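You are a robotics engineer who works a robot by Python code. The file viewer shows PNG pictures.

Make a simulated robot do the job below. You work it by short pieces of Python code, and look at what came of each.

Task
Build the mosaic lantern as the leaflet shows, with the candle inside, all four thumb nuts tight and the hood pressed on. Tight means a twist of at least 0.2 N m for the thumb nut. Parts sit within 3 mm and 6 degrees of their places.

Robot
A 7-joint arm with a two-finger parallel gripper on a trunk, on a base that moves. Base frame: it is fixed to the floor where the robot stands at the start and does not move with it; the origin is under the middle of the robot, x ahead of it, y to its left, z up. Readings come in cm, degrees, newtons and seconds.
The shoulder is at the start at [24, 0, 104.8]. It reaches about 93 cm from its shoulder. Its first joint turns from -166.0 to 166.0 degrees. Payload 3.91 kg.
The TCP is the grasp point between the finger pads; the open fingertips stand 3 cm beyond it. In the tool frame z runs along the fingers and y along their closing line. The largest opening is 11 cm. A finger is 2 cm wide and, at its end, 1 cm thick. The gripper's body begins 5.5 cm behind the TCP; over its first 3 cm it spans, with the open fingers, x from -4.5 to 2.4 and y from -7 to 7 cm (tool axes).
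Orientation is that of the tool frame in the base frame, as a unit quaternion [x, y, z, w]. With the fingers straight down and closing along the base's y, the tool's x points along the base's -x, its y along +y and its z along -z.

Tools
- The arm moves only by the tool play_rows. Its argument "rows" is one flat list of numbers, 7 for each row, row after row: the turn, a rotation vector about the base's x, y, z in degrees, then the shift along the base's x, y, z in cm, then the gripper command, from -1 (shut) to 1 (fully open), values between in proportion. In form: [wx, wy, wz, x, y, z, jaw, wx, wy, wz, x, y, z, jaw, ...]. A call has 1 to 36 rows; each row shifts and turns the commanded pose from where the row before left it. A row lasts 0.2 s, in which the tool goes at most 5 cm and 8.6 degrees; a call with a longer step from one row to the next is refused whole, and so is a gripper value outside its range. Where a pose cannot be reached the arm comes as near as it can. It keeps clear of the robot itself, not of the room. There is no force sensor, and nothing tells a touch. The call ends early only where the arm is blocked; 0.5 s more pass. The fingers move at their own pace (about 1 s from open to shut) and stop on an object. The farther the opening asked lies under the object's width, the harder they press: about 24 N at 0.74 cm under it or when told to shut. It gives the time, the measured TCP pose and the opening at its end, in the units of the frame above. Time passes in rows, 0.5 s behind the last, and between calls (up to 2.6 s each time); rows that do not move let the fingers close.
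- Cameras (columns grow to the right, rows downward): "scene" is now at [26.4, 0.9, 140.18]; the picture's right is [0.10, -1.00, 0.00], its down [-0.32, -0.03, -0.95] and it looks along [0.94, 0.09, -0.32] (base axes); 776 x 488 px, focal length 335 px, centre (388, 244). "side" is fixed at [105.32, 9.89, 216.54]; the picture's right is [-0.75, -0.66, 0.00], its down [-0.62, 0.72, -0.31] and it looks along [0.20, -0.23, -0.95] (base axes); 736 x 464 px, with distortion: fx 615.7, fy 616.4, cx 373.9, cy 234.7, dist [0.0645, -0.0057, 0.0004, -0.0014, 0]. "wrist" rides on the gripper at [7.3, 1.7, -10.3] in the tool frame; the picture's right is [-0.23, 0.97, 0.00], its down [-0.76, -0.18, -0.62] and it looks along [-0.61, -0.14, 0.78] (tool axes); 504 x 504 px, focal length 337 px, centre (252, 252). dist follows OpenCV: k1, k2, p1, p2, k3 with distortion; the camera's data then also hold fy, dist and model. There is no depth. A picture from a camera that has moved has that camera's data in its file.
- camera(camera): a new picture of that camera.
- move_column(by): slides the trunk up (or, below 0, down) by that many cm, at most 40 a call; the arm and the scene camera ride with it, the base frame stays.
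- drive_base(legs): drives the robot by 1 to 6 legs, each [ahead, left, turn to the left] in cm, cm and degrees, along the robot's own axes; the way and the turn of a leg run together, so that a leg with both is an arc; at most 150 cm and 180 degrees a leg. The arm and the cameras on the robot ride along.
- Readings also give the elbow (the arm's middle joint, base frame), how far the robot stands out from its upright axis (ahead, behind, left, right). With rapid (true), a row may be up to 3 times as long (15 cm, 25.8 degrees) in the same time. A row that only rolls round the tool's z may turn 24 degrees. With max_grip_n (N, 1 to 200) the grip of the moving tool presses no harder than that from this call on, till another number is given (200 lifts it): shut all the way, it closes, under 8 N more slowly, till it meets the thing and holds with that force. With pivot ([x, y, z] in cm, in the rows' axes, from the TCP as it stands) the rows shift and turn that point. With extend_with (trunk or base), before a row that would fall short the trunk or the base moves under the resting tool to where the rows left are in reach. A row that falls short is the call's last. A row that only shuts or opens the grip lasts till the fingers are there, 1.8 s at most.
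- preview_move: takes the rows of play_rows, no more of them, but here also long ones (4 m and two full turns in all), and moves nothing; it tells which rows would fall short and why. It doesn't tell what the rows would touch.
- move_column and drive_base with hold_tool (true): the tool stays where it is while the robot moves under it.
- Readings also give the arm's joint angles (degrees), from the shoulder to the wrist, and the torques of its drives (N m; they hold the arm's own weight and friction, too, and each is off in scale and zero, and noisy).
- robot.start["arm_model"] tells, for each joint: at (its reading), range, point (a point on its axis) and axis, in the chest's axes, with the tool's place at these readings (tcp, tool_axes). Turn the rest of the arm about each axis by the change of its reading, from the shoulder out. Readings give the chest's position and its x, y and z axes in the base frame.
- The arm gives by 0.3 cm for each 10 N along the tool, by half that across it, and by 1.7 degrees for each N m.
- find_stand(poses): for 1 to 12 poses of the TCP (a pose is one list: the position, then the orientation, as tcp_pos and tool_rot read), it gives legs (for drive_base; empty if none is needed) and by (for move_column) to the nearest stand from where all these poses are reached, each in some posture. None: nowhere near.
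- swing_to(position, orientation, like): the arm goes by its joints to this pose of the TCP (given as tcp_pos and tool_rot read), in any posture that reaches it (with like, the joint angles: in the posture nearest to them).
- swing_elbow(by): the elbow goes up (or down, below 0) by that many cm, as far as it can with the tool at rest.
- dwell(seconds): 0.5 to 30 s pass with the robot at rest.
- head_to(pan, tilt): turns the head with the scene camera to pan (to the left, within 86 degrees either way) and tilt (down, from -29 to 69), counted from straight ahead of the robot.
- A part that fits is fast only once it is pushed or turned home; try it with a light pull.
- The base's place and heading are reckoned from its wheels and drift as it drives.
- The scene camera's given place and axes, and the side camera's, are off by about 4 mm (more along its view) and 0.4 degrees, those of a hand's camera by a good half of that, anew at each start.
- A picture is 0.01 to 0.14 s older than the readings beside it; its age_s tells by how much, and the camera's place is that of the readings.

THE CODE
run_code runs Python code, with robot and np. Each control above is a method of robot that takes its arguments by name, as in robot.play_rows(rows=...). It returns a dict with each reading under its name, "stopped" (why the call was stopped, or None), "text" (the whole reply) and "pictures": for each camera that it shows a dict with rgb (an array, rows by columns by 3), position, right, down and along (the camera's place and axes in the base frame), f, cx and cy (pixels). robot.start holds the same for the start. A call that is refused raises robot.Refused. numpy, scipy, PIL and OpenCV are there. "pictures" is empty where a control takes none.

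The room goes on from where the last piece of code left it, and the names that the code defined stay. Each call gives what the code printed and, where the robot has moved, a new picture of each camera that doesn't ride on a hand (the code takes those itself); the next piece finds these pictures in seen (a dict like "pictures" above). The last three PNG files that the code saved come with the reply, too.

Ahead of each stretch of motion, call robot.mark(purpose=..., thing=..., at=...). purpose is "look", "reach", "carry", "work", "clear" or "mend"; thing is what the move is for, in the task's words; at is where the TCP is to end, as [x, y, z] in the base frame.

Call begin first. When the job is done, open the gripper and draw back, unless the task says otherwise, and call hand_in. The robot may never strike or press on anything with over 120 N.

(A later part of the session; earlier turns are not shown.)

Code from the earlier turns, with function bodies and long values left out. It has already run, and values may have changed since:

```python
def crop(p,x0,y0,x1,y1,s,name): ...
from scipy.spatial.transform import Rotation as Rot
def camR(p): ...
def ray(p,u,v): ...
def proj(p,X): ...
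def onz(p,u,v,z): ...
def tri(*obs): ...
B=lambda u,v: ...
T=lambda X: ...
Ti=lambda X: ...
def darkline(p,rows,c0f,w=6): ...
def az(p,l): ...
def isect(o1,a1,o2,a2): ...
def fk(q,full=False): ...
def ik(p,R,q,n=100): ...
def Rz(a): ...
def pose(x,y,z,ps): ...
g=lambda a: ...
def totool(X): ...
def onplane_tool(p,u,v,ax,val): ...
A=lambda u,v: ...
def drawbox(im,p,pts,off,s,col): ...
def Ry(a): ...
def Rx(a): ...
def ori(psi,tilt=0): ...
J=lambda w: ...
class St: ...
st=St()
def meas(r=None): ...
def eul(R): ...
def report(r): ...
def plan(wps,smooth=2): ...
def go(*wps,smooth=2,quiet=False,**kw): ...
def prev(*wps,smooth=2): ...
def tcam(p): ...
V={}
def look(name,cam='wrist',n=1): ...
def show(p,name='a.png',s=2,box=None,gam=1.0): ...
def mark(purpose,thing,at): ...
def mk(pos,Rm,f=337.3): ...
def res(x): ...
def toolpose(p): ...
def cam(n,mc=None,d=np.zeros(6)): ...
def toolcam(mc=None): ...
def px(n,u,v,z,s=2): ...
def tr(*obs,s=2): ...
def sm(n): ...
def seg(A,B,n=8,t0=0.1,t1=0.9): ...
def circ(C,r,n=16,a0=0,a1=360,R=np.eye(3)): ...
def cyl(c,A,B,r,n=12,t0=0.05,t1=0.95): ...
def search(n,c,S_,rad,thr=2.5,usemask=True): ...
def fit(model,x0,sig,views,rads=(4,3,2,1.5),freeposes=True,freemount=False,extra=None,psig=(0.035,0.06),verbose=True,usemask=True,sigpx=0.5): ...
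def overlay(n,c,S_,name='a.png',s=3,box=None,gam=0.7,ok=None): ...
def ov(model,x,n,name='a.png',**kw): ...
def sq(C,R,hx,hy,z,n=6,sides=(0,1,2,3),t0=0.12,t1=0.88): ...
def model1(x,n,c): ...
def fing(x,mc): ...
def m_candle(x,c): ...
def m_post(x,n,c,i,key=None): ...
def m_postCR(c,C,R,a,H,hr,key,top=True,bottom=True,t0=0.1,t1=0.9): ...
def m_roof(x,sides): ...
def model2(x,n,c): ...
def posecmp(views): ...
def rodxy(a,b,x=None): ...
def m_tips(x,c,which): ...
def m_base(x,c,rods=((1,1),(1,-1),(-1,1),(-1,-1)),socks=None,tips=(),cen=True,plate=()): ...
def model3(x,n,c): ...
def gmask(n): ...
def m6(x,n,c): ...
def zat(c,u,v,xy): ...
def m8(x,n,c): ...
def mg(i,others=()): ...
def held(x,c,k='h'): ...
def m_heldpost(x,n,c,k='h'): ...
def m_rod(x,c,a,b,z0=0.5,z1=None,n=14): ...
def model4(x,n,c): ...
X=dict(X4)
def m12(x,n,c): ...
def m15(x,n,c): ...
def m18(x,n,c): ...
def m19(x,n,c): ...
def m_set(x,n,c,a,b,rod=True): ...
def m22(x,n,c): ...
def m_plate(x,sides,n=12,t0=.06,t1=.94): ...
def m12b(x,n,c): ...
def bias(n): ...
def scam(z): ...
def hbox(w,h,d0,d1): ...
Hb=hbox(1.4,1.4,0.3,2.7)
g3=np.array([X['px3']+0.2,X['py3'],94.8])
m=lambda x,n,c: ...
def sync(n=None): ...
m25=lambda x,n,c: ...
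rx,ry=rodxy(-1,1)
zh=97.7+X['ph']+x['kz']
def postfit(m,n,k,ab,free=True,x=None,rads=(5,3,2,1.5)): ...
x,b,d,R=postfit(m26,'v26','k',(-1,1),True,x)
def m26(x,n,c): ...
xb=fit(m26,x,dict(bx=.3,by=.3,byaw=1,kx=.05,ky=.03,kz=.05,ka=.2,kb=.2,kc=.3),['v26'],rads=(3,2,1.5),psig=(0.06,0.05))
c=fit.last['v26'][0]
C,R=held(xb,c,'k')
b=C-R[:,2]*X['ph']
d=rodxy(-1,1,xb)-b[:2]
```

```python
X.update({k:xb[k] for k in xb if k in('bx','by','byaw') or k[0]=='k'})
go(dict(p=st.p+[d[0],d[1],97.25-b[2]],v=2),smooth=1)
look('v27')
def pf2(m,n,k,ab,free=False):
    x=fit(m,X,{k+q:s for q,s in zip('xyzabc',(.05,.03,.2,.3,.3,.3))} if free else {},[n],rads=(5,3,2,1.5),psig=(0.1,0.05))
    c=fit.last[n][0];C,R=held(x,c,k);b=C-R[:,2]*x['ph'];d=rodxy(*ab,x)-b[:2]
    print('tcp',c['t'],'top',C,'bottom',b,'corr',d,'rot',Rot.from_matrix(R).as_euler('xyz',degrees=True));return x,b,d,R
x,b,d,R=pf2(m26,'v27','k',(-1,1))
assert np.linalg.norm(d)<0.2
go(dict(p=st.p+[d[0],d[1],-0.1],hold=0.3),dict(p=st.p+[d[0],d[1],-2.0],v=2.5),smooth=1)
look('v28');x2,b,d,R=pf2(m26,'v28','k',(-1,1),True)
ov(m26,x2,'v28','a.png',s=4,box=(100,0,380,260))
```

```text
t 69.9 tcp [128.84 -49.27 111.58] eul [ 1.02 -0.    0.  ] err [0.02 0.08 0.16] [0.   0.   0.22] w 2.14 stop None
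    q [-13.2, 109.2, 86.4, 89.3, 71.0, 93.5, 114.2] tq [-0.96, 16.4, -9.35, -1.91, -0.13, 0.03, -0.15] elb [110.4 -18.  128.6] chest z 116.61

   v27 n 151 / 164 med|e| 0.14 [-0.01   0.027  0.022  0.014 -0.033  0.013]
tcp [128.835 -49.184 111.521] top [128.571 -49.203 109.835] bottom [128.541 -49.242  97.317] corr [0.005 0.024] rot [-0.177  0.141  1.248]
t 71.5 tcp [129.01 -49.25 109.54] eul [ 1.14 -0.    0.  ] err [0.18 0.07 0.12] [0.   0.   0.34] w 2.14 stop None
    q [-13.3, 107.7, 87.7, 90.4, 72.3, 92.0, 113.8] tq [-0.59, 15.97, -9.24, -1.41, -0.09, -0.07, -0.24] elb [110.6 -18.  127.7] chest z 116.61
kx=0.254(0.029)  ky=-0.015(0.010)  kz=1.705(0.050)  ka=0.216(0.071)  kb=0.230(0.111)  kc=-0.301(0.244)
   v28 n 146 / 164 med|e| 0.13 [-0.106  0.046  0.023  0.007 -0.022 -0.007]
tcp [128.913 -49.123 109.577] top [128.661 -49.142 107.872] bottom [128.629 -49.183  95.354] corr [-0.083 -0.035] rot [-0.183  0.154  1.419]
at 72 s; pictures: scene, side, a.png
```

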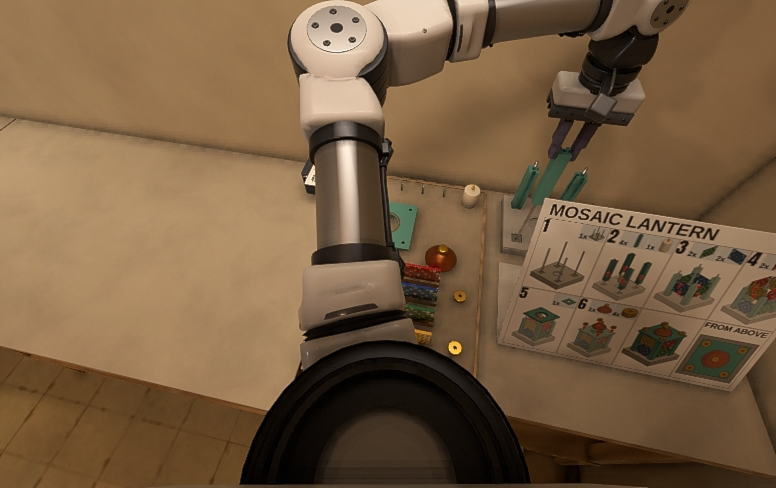

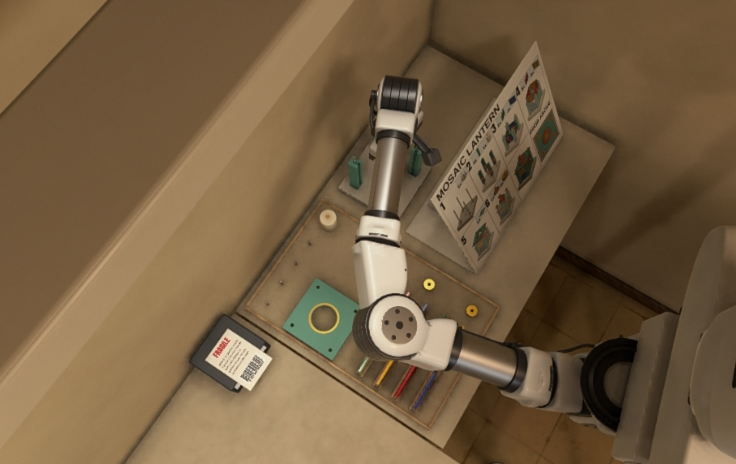

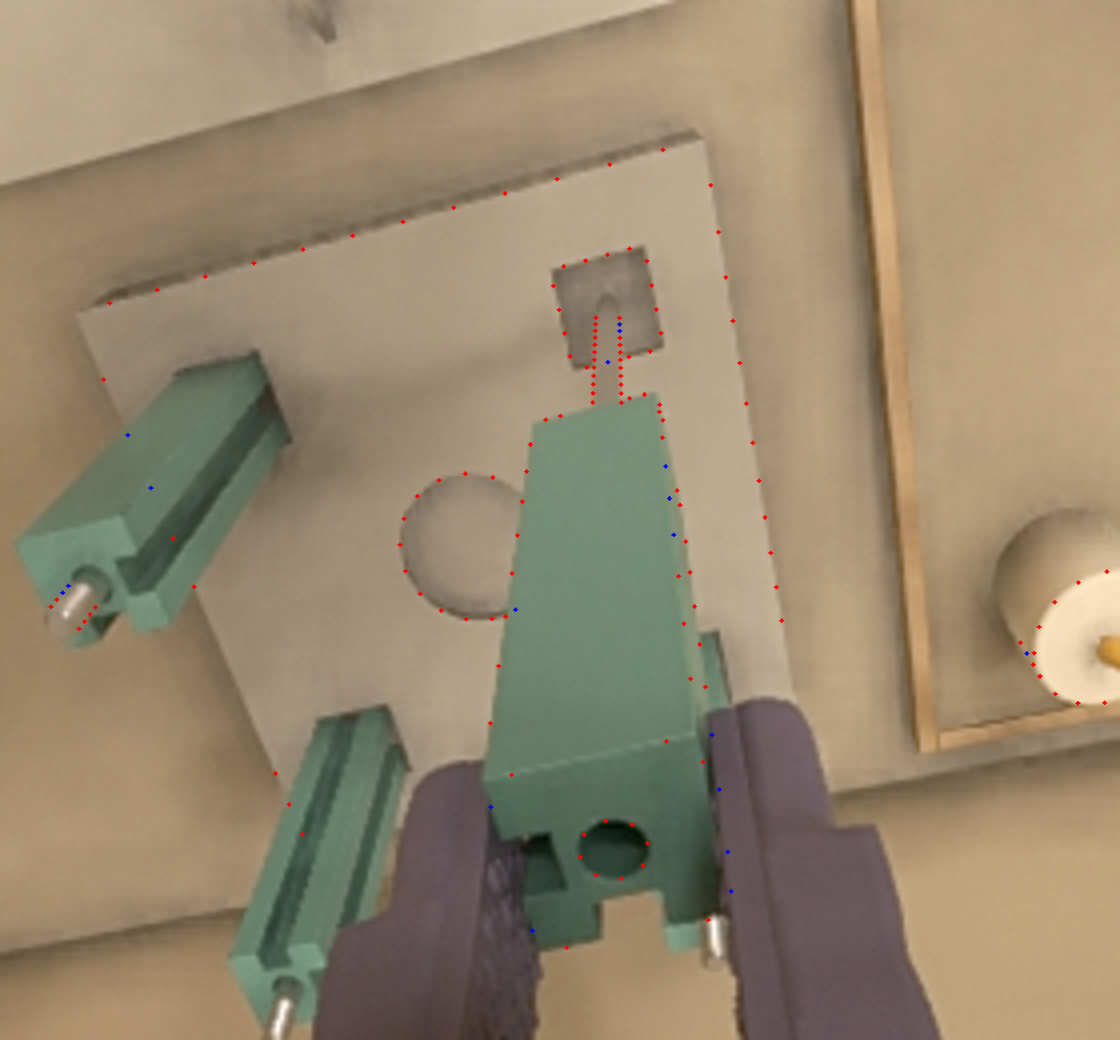

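```python
go(dict(p=st.p+[-0.09,-0.05,84.2-b[2]],v=8))
look('s4','scene');look('d4','side');look('v29')
show(V['s4'],'a.png',10,(510,140,610,240),0.6);show(V['d4'],'b.png',10,(385,130,485,230),0.6)
c=cam('v29');Hw=c['t']+Hb@c['R'].T;print(Hw)
```

```text
t 73.5 tcp [128.77 -49.35  98.57] eul [1.14 0.25 0.21] err [0.04 0.03 0.3 ] [ 0.21 -0.24  0.34] w 2.14 stop None
    q [-13.0, 100.0, 95.8, 94.4, 80.7, 83.7, 111.1] tq [1.31, 15.85, -10.08, -0.03, -0.7, -0.39, -0.19] elb [112.  -17.5 122.2] chest z 116.61
[[119.818 -49.    107.998]
 [118.356 -48.697 109.877]
 [121.961 -49.46  109.74 ]
 [120.499 -49.157 111.619]
 [120.398 -46.26  108.008]
 [118.936 -45.958 109.887]
 [122.542 -46.721 109.75 ]
 [121.079 -46.418 111.629]]
at 73 s; pictures: scene, side, a.png, b.png
```

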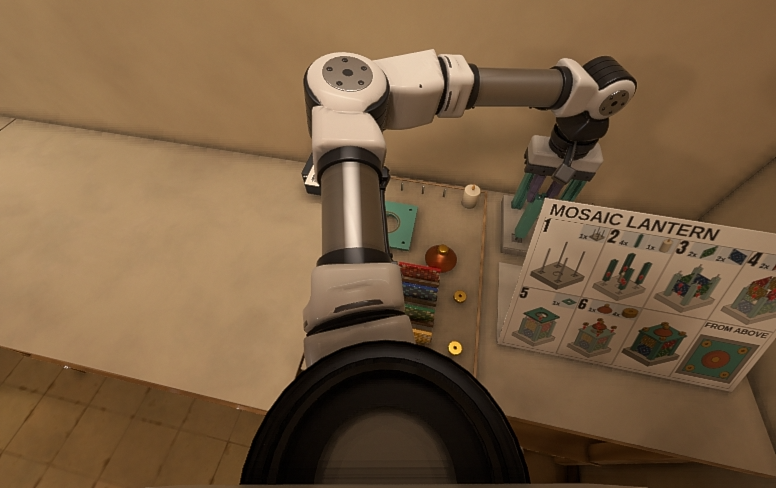

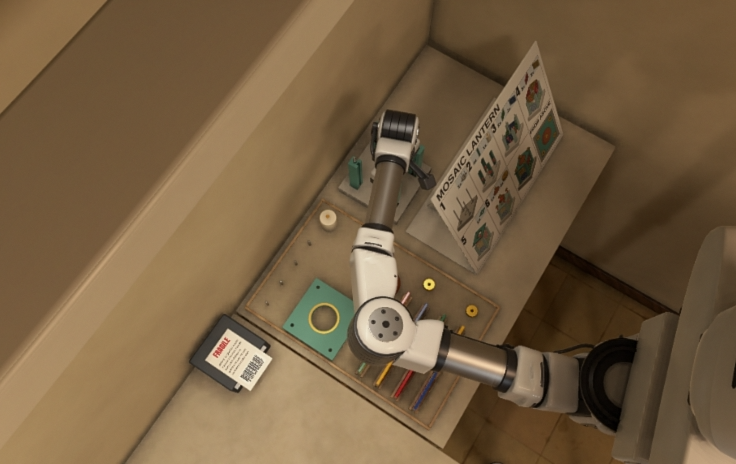

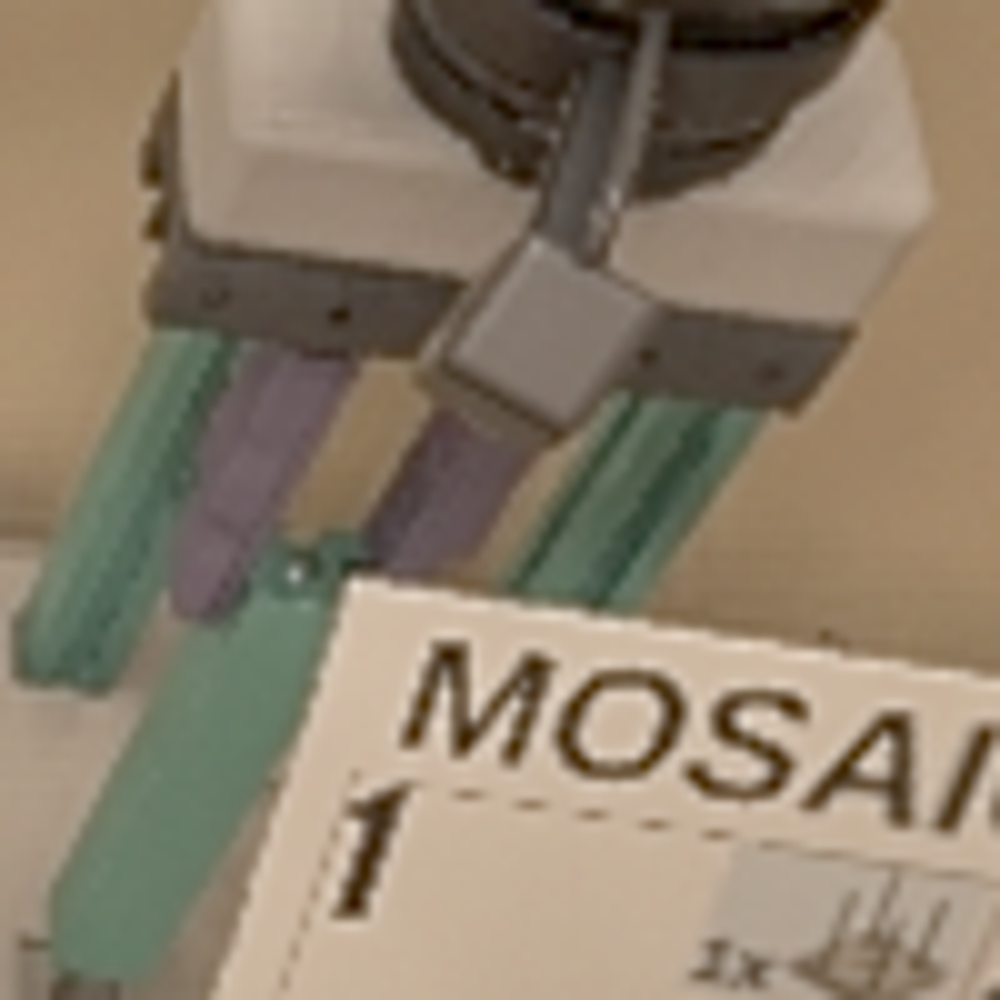

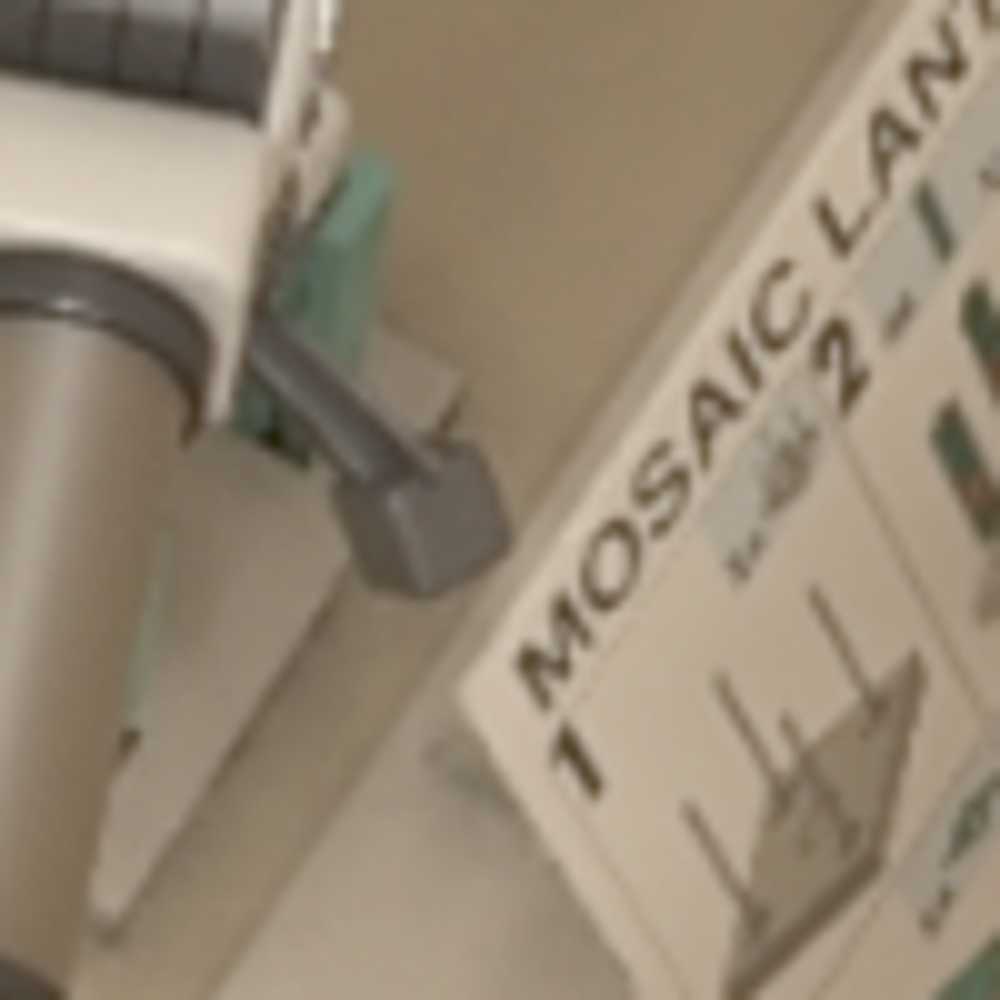

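```python
go(dict(p=st.p+[0.06,0.09,-2.1],v=2.5),smooth=1)
look('v30')
go(dict(jaw=J(3.8),hold=0.4),smooth=1)
look('v31')
sync()
gc=np.array([X['cx'],X['cy'],86.2])
mark('reach','candle',gc)
go(dict(p=[st.p[0]+0.2,st.p[1],101.5],v=12),dict(p=[134,-42,101],jaw=J(5.5),v=16),dict(p=[gc[0],gc[1],94],R=ori(0.8),v=16),dict(hold=0.2),dict(p=gc,v=10))
look('v32')
m=lambda x,n,c:np.concatenate(m_candle(x,c));x=fit(m,X,{},['v32'],rads=(5,3,2,1.5),psig=(0.1,0.05));posecmp(['v32'])
ov(m,x,'v32','a.png',s=2.5);show(V['v31'],'b.png',2.5,(0,0,504,350),0.7)
```

```text
t 74.8 tcp [128.63 -49.19  96.35] eul [ 1.14  0.11 -0.01] err [-0.16  0.09  0.18] [-0.01 -0.11  0.34] w 2.14 stop None
    q [-13.1, 98.3, 97.4, 94.6, 82.3, 82.0, 111.2] tq [-1.0, 16.3, -9.27, -0.42, -0.17, 0.13, -0.17] elb [112.  -17.3 121.4] chest z 116.61
t 75.5 tcp [128.63 -49.19  96.35] eul [ 1.26  0.11 -0.01] err [-0.16  0.09  0.18] [-0.01 -0.11  0.46] w 3.75 stop None
    q [-13.1, 98.3, 97.4, 94.6, 82.3, 82.0, 111.2] tq [-0.8, 16.61, -9.37, -0.23, -0.2, 0.14, -0.17] elb [112.  -17.3 121.4] chest z 116.61
t 78.8 tcp [138.86 -37.75  86.3 ] eul [ 0.56 -0.01 -0.11] err [0.31 0.03 0.1 ] [-0.11  0.01 -0.24] w 5.56 stop None
    q [-16.3, 88.4, 103.2, 73.9, 87.8, 76.8, 134.6] tq [-0.31, 18.53, -8.73, 0.1, -0.1, 0.13, -0.14] elb [111.3 -15.4 114.5] chest z 116.61

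   v32 n 10 / 24 med|e| 0.63 [-0.06   0.067 -0.169  0.001  0.    -0.   ]
v32 fit [138.86 -37.61  86.14] reply-fit [-0.01 -0.14  0.16] [-0.06  0.02  0.04] pic-fit [0.13 0.   0.17] [ 0.06 -0.02 -0.04] cmd-fit [-0.32 -0.16  0.06] [0.05 0.01 0.28]
at 79 s; pictures: scene, side, a.png, b.png
```

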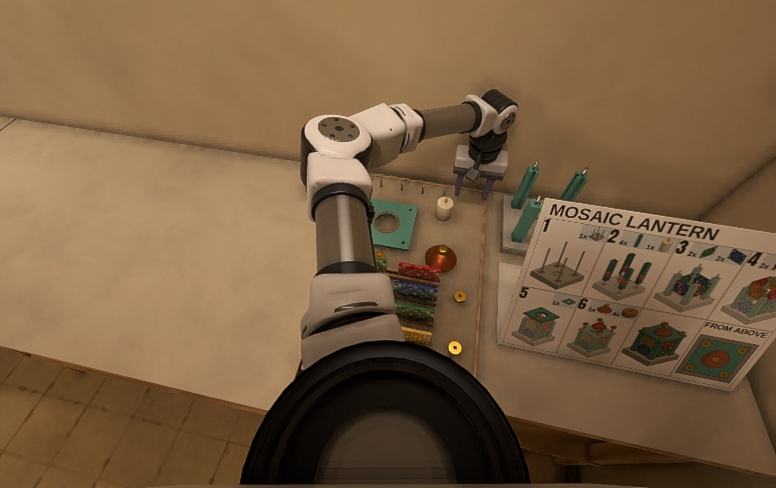

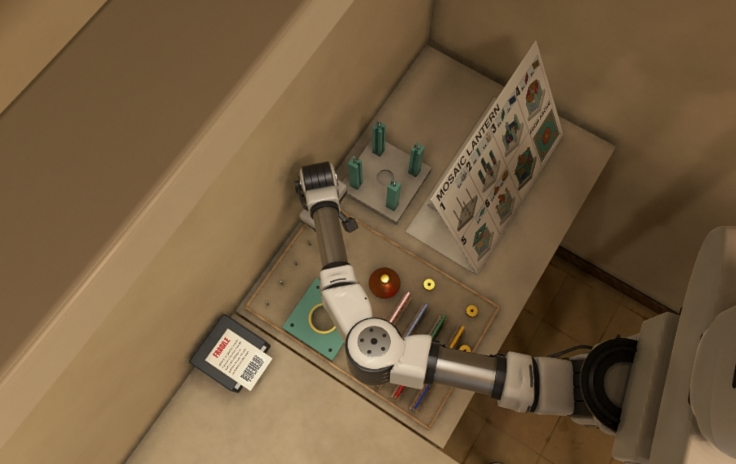

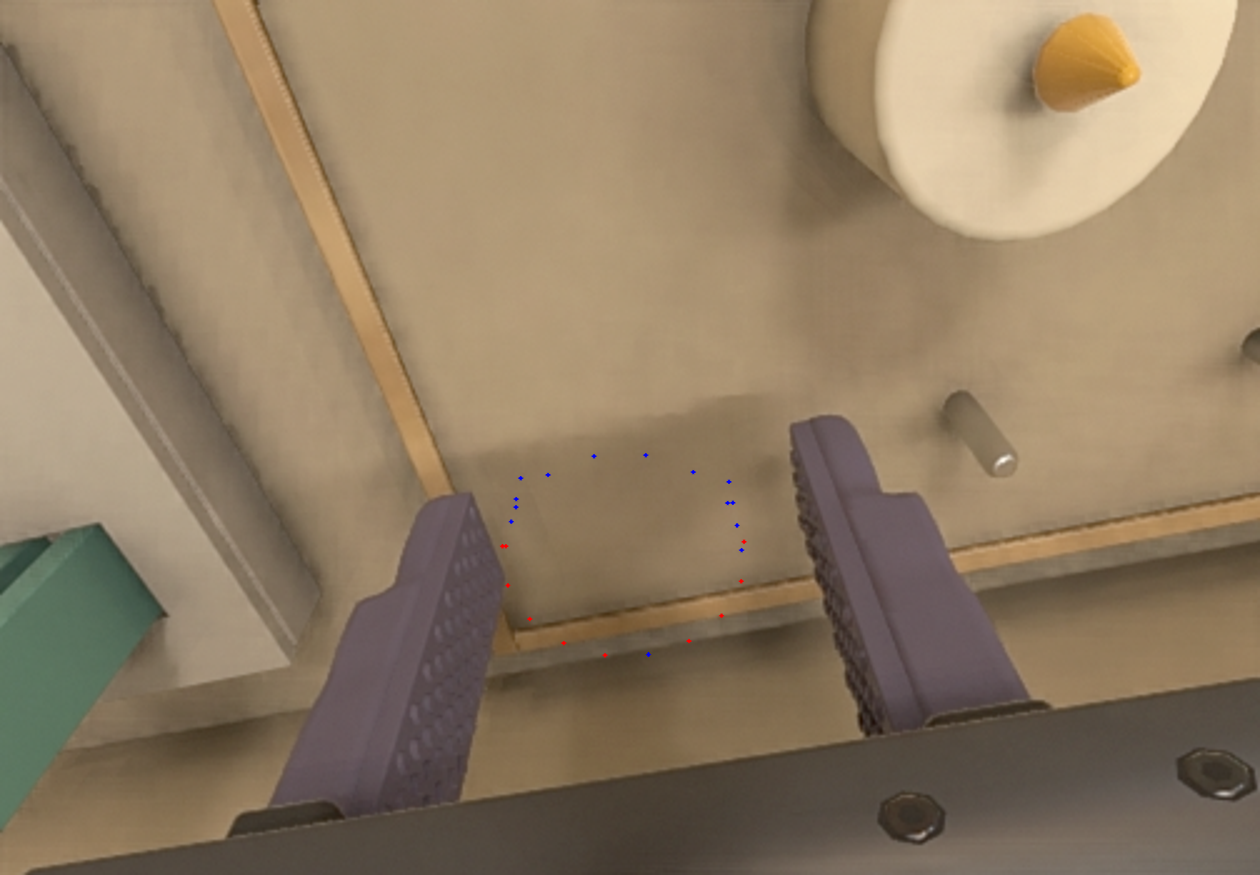

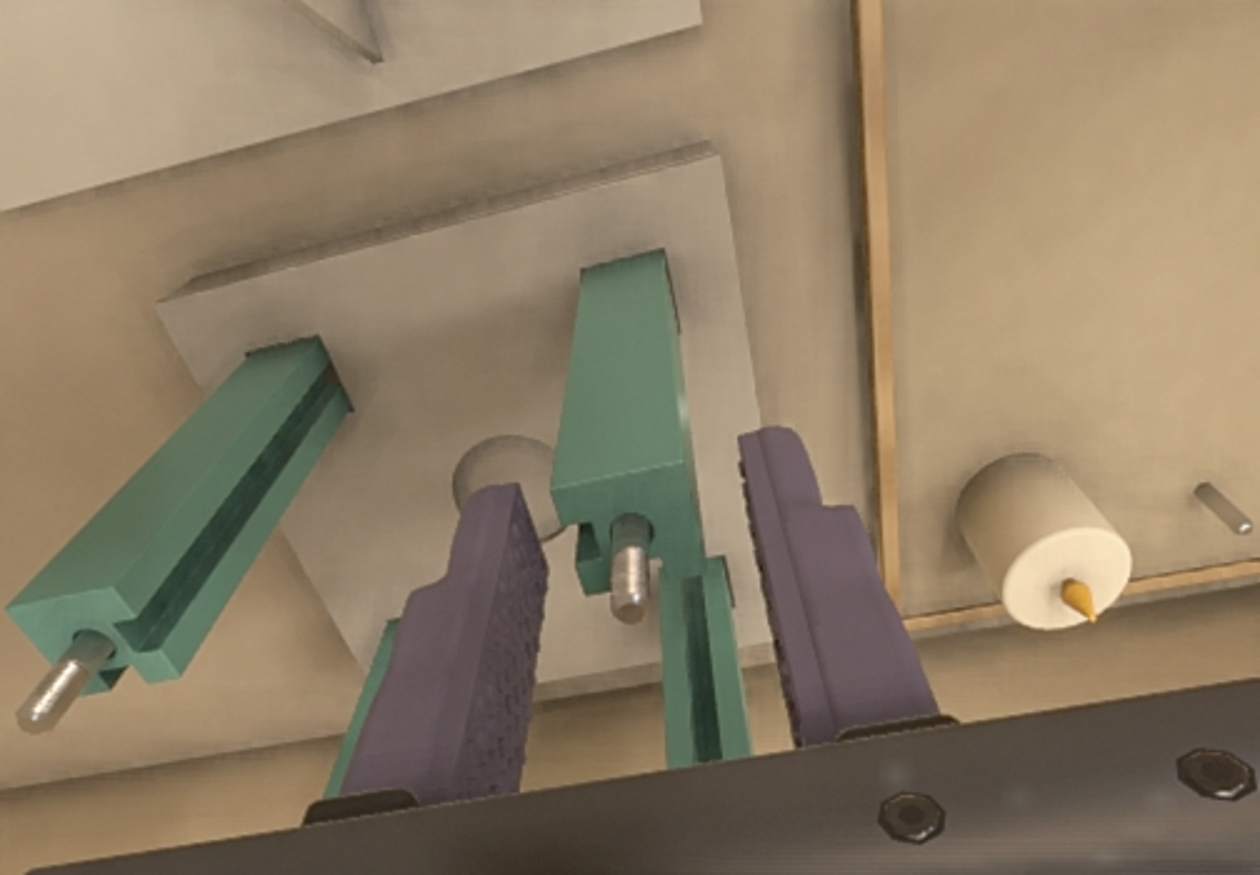

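```python
look('v33');look('s5','scene');look('d5','side')
show(V['v33'],'a.png',2,gam=0.7);show(V['s5'],'b.png',7,(390,120,560,250),0.6)
print(np.abs(V['v33']['rgb'].astype(float)-V['v32']['rgb']).mean())
print(onz(V['s5'],446,201,85.43),onz(V['s3'],473,189,85.43))
c=cam('v33');print(onz(c,1060/2.5,50/2.5,85.43),onz(c,1005/2.5,240/2.5,85.43),onz(c,876/2.5,90/2.5,85.43),onz(c,1235/2.5,10/2.5,85.43))
show(V['v32'],'c.png',2,gam=0.7)
```

```text
1.9342469240782734
[134.207 -31.598  85.43 ] [139.526 -37.692  85.43 ]
[133.246 -31.788  85.43 ] [135.099 -32.27   85.43 ] [133.184 -33.739  85.43 ] [133.284 -30.024  85.43 ]
at 79 s; pictures: a.png, b.png, c.png
```

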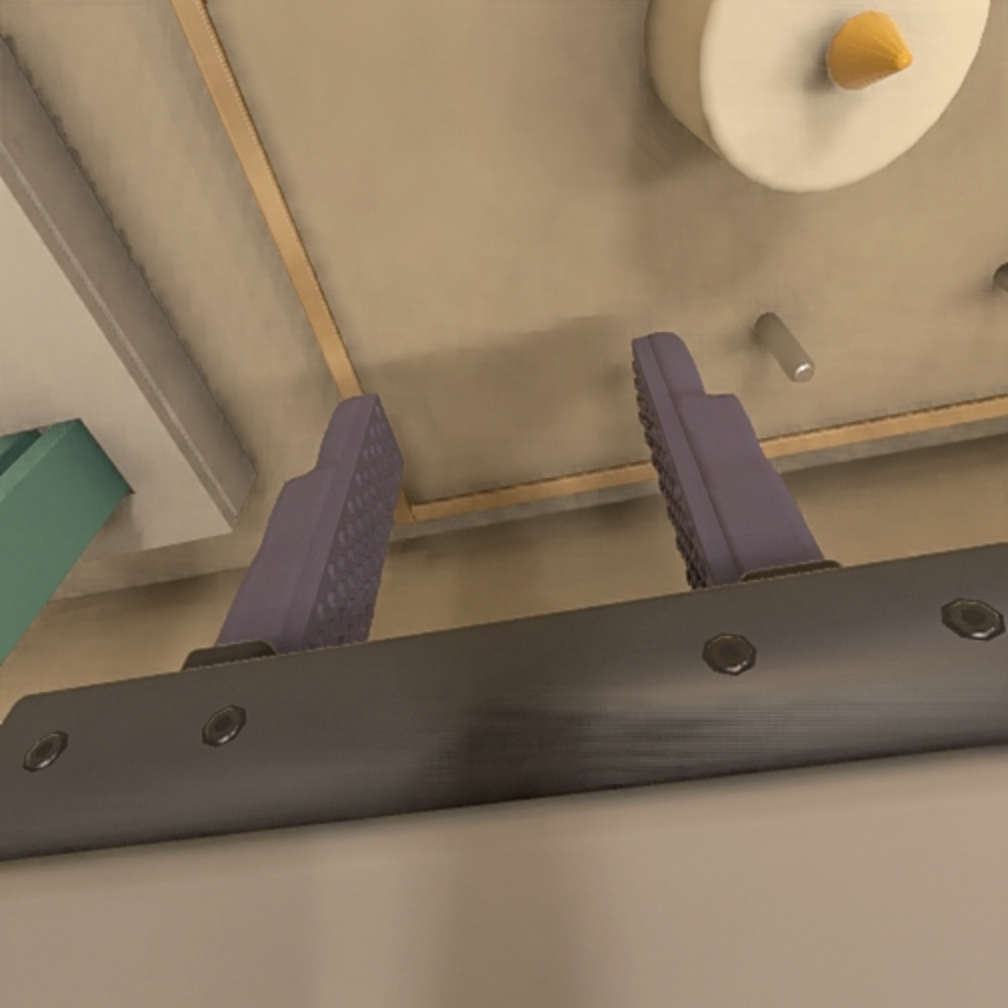

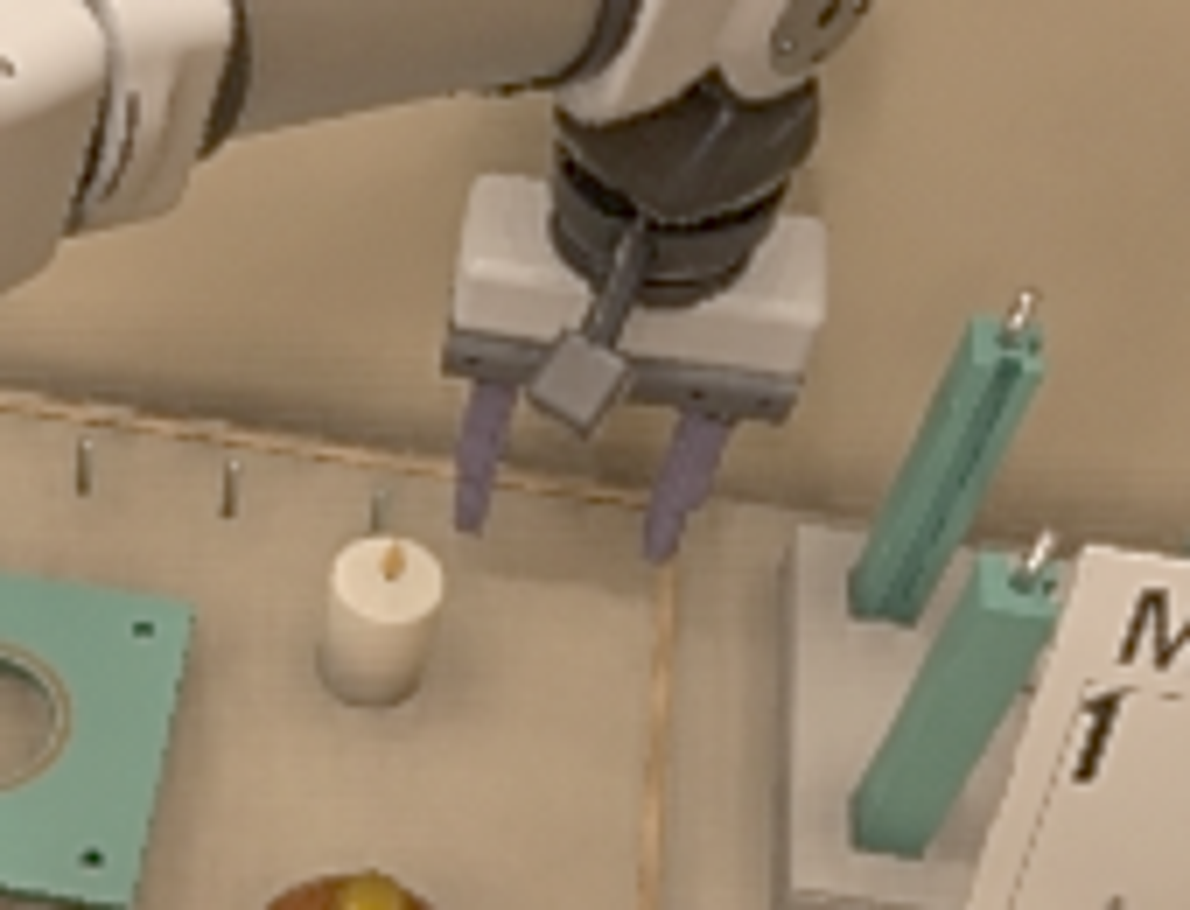

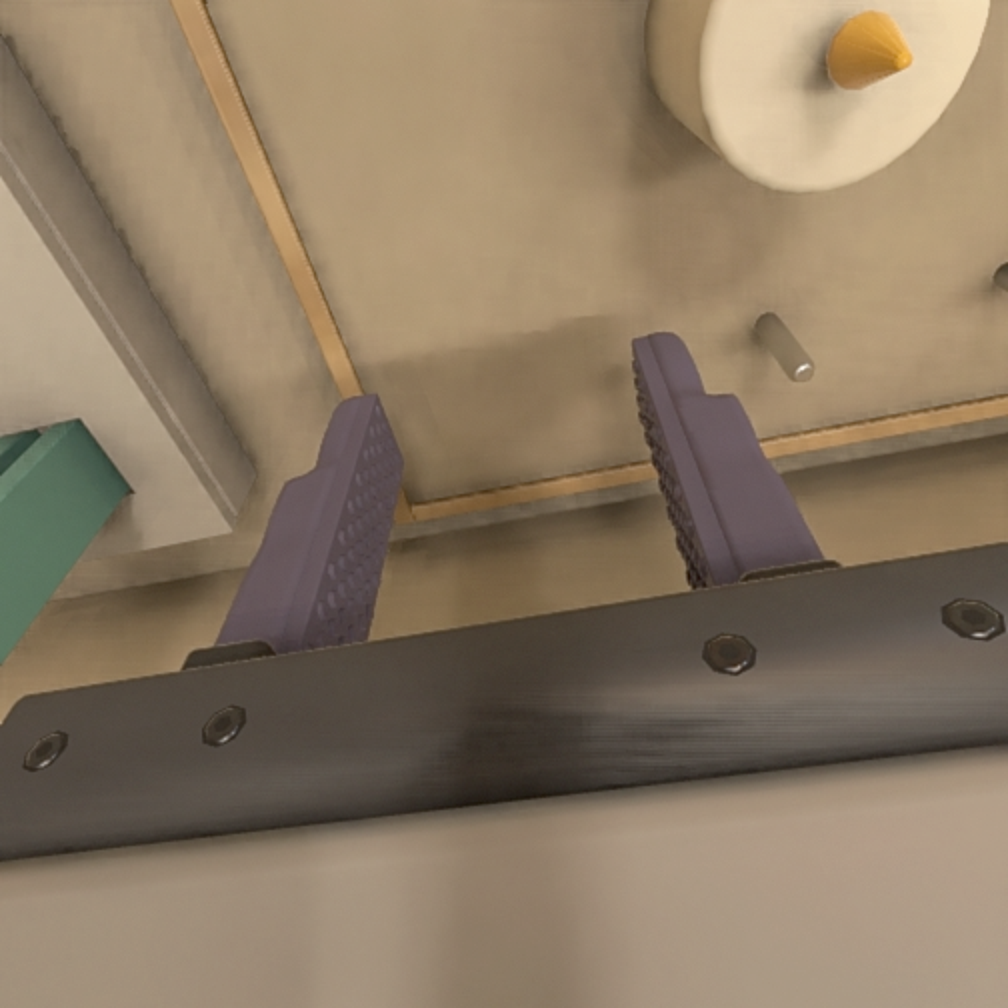

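```python
X.update(cx=133.25,cy=-31.87)
m=lambda x,n,c:np.concatenate(m_candle(x,c));x=fit(m,X,dict(cx=.3,cy=.3),['v33'],rads=(5,3,2,1.5),psig=(0.03,0.03));X.update(cx=x['cx'],cy=x['cy'])
print('v31 candle',onz(cam('v31'),1066/2.5,578/2.5,85.43))
sync()
mark('mend','candle',[X['cx'],X['cy'],86.7])
go(dict(p=st.p+[0,0,5.5],v=12),dict(p=[X['cx'],X['cy'],91.5],R=ori(1.0),jaw=J(6.2),v=12),dict(p=[X['cx'],X['cy'],90.5],v=3))
look('v34');x=fit(m,X,dict(cx=.5,cy=.5),['v34'],rads=(5,3,2,1.5),psig=(0.03,0.03))
ov(m,x,'v34','a.png',s=2.5)
```

```text
cx=133.275(0.032)  cy=-31.880(0.032)
   v33 n 13 / 24 med|e| 0.21 [-0.     0.     0.004  0.001 -0.     0.   ]
v31 candle [138.39  -37.844  85.43 ]
t 81.0 tcp [133.13 -31.87  90.38] eul [ 1.13 -0.24 -0.09] err [-0.14  0.01 -0.12] [-0.1   0.24  0.13] w 6.11 stop None
    q [-30.2, 93.4, 101.8, 91.7, 86.7, 78.2, 130.9] tq [-0.83, 16.94, -9.11, -0.11, -0.13, 0.06, -0.15] elb [107.   -8.  117.7] chest z 116.61
cx=133.223(0.034)  cy=-31.888(0.032)
   v34 n 24 / 24 med|e| 0.33 [ 0.     0.     0.005 -0.001 -0.001  0.   ]
at 81 s; pictures: scene, side, a.png
```

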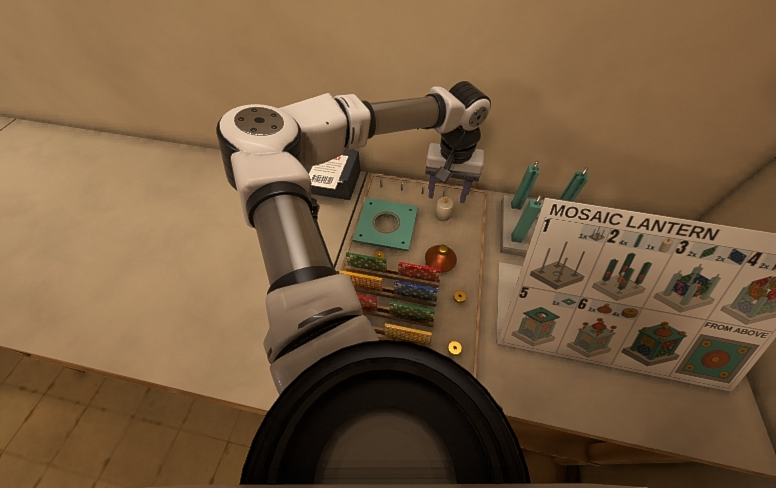

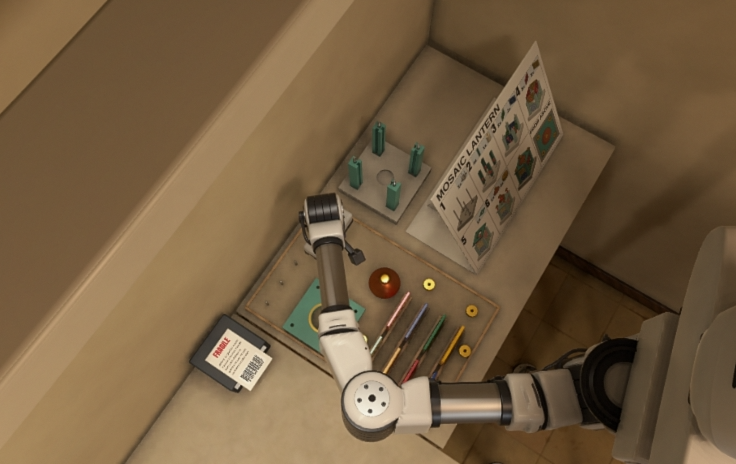

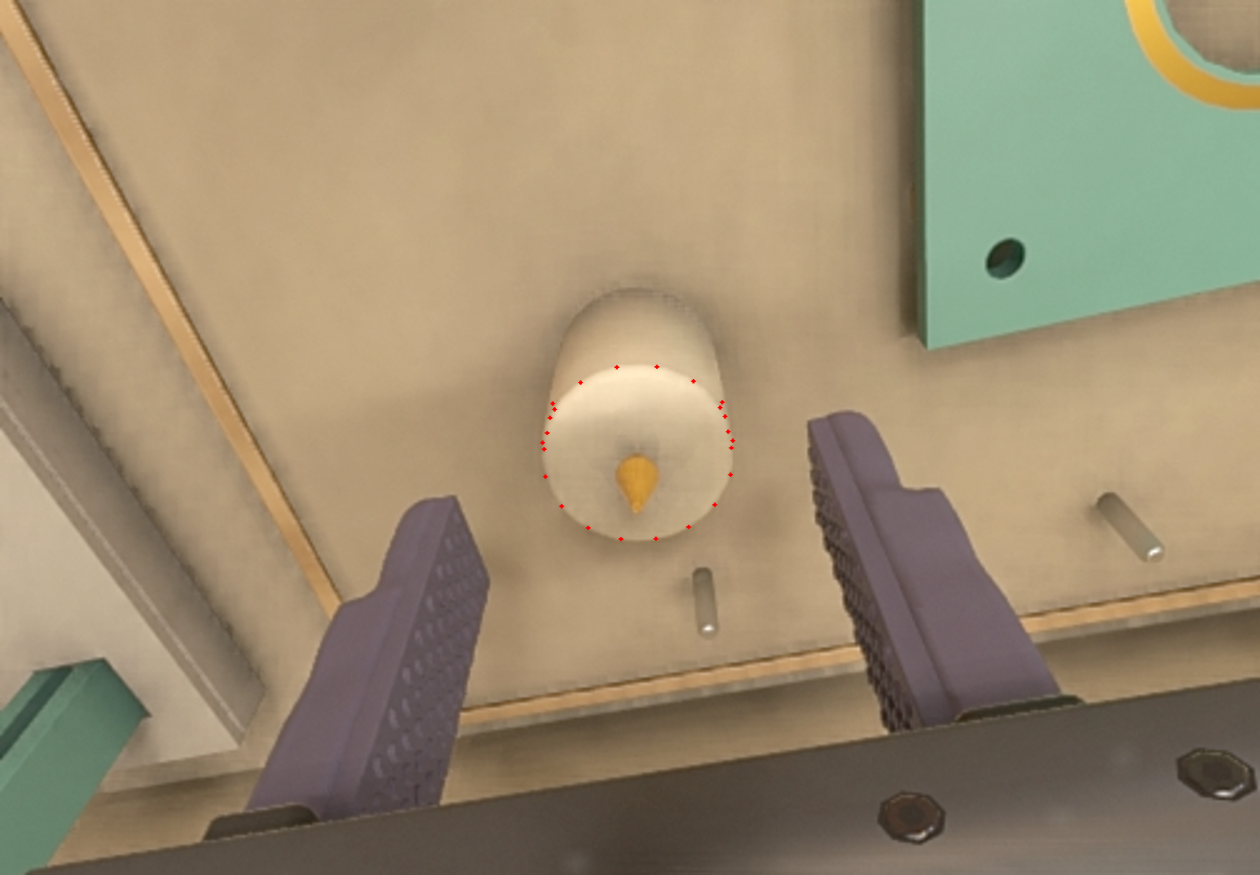

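```python
X.update(cx=x['cx'],cy=x['cy']);sync('v34')
mark('reach','candle',[X['cx'],X['cy'],86.7])
go(dict(p=[X['cx'],X['cy'],86.7],R=ori(1.2),jaw=J(5.0),v=6))
look('v35');x=fit(m,X,dict(cx=.5,cy=.5),['v35'],rads=(5,3,2,1.5),psig=(0.03,0.03))
c=fit.last['v35'][0];e=np.array([x['cx'],x['cy']])-c['t'][:2];print(e)
assert np.abs(e).max()<0.35 and fit.last['v35'][1][2].sum()>12
go(dict(jaw=-1),smooth=1,max_grip_n=15)
look('v36')
def m_hc(x,c):
    C=c['t']+c['R']@np.array([x['lx'],x['ly'],x['lz']]);return [circ(C,x['crr'],20)]
X.update(lx=-e[0],ly=0,lz=c['t'][2]-X['cz'])
x=fit(lambda x,n,c:np.concatenate(m_hc(x,c)),X,dict(lx=.2,ly=.1,lz=.05),['v36'],freeposes=False);X.update({k:x[k] for k in('lx','ly','lz')})
sync()
mark('carry','candle',[X['bx'],X['by'],88.4])
go(dict(p=st.p+[0,0,3],v=12),dict(p=[X['bx']+X['lx'],-39,95],v=16),dict(p=[X['bx']+X['lx'],X['by'],95],v=14),dict(hold=0.3),dict(p=[X['bx']+X['lx'],X['by'],92.5],v=6))
look('v37')
def m37(x,n,c): return np.concatenate(m_hc(x,c)+m_set(x,n,c,-1,-1,False)+m_set(x,n,c,-1,1,False)+m_set(x,n,c,1,-1,False)+m_set(x,n,c,1,1,False)+[circ([x['bx'],x['by'],x['bz']],x['cr'],8,130,230)])
x=fit(m37,X,dict(lx=.1,ly=.05),['v37'],rads=(5,3,2,1.5),psig=(0.1,0.05))
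c=fit.last['v37'][0];print(c['t'],c['t']+c['R']@np.array([x['lx'],x['ly'],x['lz']+4.85]))
ov(m37,x,'v37','a.png',s=2.5)
```

```text
t 82.2 tcp [133.11 -31.76  86.65] eul [1.02 0.35 0.09] err [-0.12  0.12 -0.05] [ 0.09 -0.35 -0.18] w 5.02 stop None
    q [-29.6, 90.8, 104.5, 90.7, 89.6, 75.3, 130.7] tq [-0.34, 16.75, -8.64, 0.22, -0.08, 0.03, -0.23] elb [107.2  -8.2 116.4] chest z 116.61
cx=133.059(0.034)  cy=-31.808(0.031)
   v35 n 22 / 24 med|e| 0.36 [ 0.001 -0.     0.025  0.    -0.003  0.   ]
[-0.121 -0.079]
t 83.4 tcp [133.11 -31.77  86.62] eul [1.02 0.35 0.09] err [-0.12  0.11 -0.08] [ 0.09 -0.35 -0.18] w 3.69 stop None
    q [-29.6, 90.8, 104.5, 90.7, 89.6, 75.3, 130.7] tq [-0.91, 17.05, -9.13, 0.42, -0.14, 0.14, -0.18] elb [107.2  -8.2 116.4] chest z 116.61
lx=0.104(0.021)  ly=-0.004(0.011)  lz=1.239(0.032)
   v36 n 16 / 20 med|e| 0.18 
t 86.8 tcp [133.86 -54.08  92.83] eul [1.02 0.35 0.09] err [0.11 0.01 0.33] [0. 0. 0.] w 3.69 stop None
    q [-1.8, 93.7, 99.8, 77.4, 84.5, 81.1, 116.7] tq [-0.86, 19.15, -9.04, 0.36, -0.14, 0.08, -0.25] elb [114.  -24.1 118.3] chest z 116.61
lx=0.092(0.009)  ly=-0.009(0.013)
   v37 n 71 / 156 med|e| 0.25 [-0.123  0.008 -0.05  -0.001  0.061 -0.114]
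[133.808 -54.106  92.674] [133.746 -54.109  86.585]
at 87 s; pictures: scene, side, a.png
```

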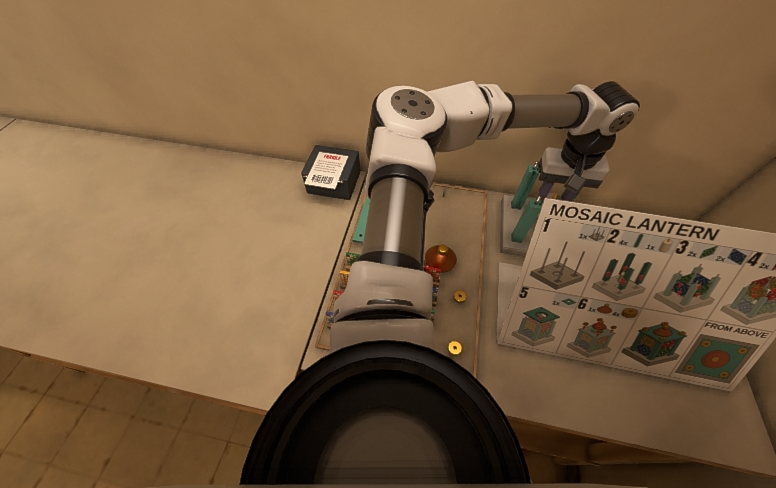

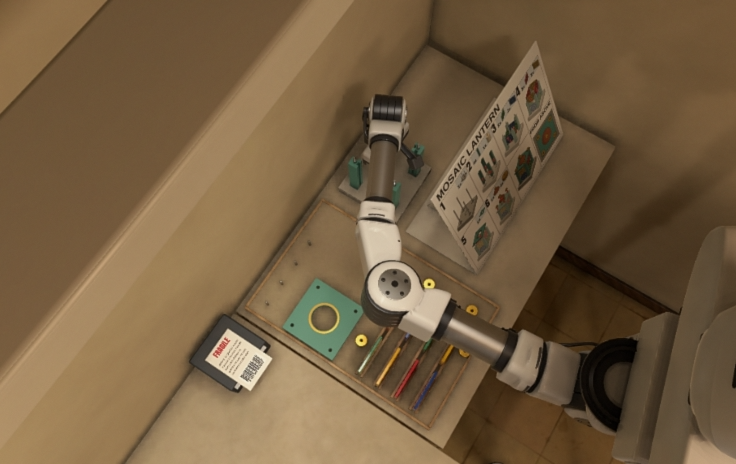

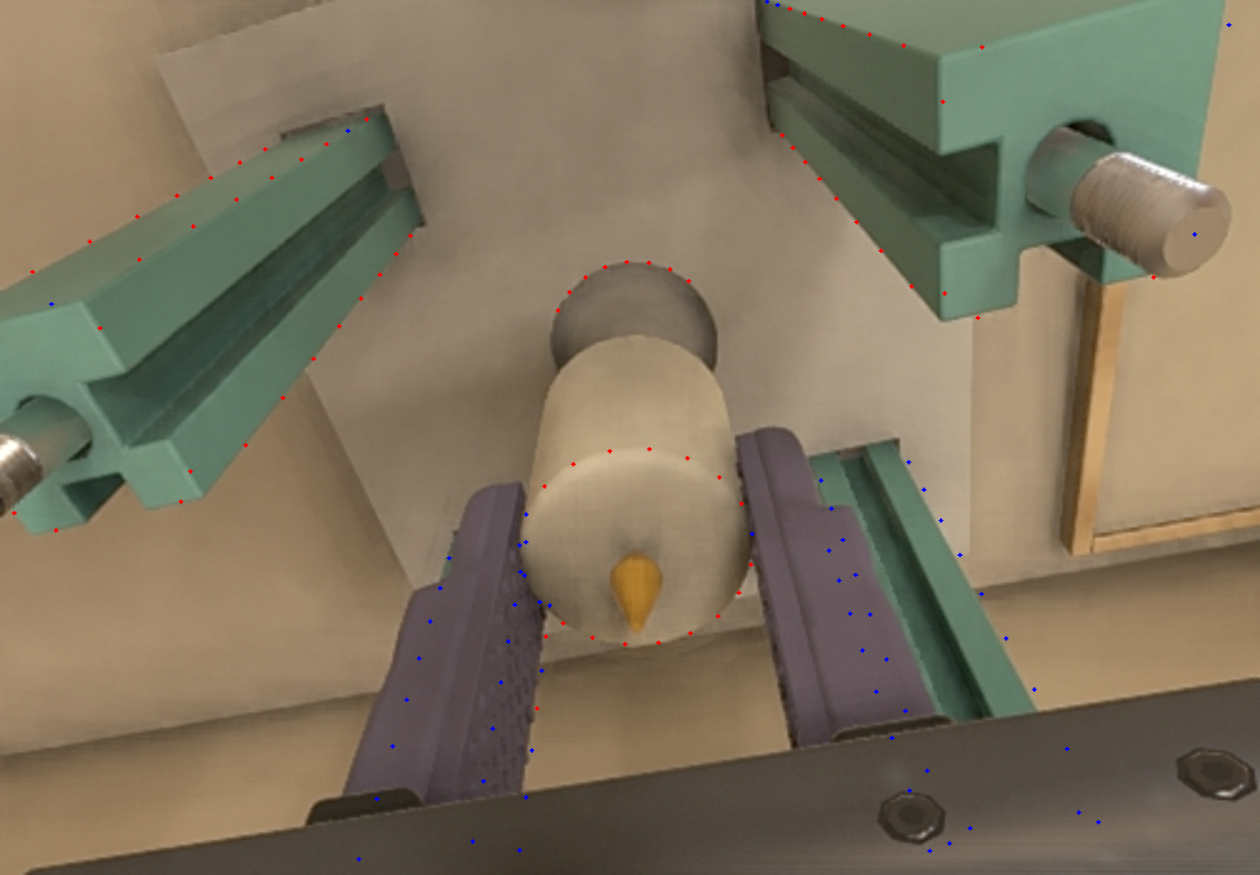

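```python
X.update({k:x[k] for k in('lx','ly')})
go(dict(p=st.p+[-0.11,0.02,-3.5],v=5))
look('v38')
def m38(x,n,c):
    Cb=c['t']+c['R']@np.array([x['mx'],x['my'],x['lz']+4.85])
    return np.concatenate(m_set(x,n,c,-1,-1,False)+m_set(x,n,c,1,1,False)+m_plate(x,(1,3))+[circ([x['bx'],x['by'],x['bz']],x['cr'],8,130,230),circ(Cb,x['crr'],8,130,230)])
X.update(mx=X['lx'],my=0)
x=fit(m38,X,{},['v38'],rads=(3,2,1.5),psig=(0.1,0.05))
c=fit.last['v38'][0];b=c['t']+c['R']@np.array([x['lx'],x['ly'],x['lz']+4.85]);print(c['t'],b,X['bx']-b[0],X['by']-b[1])
ov(m38,x,'v38','a.png',s=2.5);show(V['v38'],'b.png',8,(200,110,310,220),0.8)
```

```text
t 88.4 tcp [133.64 -54.2   89.09] eul [1.02 0.35 0.09] err [ 0.   -0.13  0.09] [0. 0. 0.] w 3.69 stop None
    q [-1.3, 90.9, 101.9, 76.7, 86.6, 78.5, 116.6] tq [-0.94, 19.24, -8.72, 0.32, -0.15, 0.08, -0.17] elb [114.1 -24.3 116.5] chest z 116.61

   v38 n 51 / 104 med|e| 0.32 [-0.062  0.054  0.068 -0.057  0.036 -0.001]
[133.653 -54.104  89.084] [133.591 -54.11   82.995] 0.047080853485027774 0.024586673395504022
at 88 s; pictures: scene, side, a.png, b.png
```

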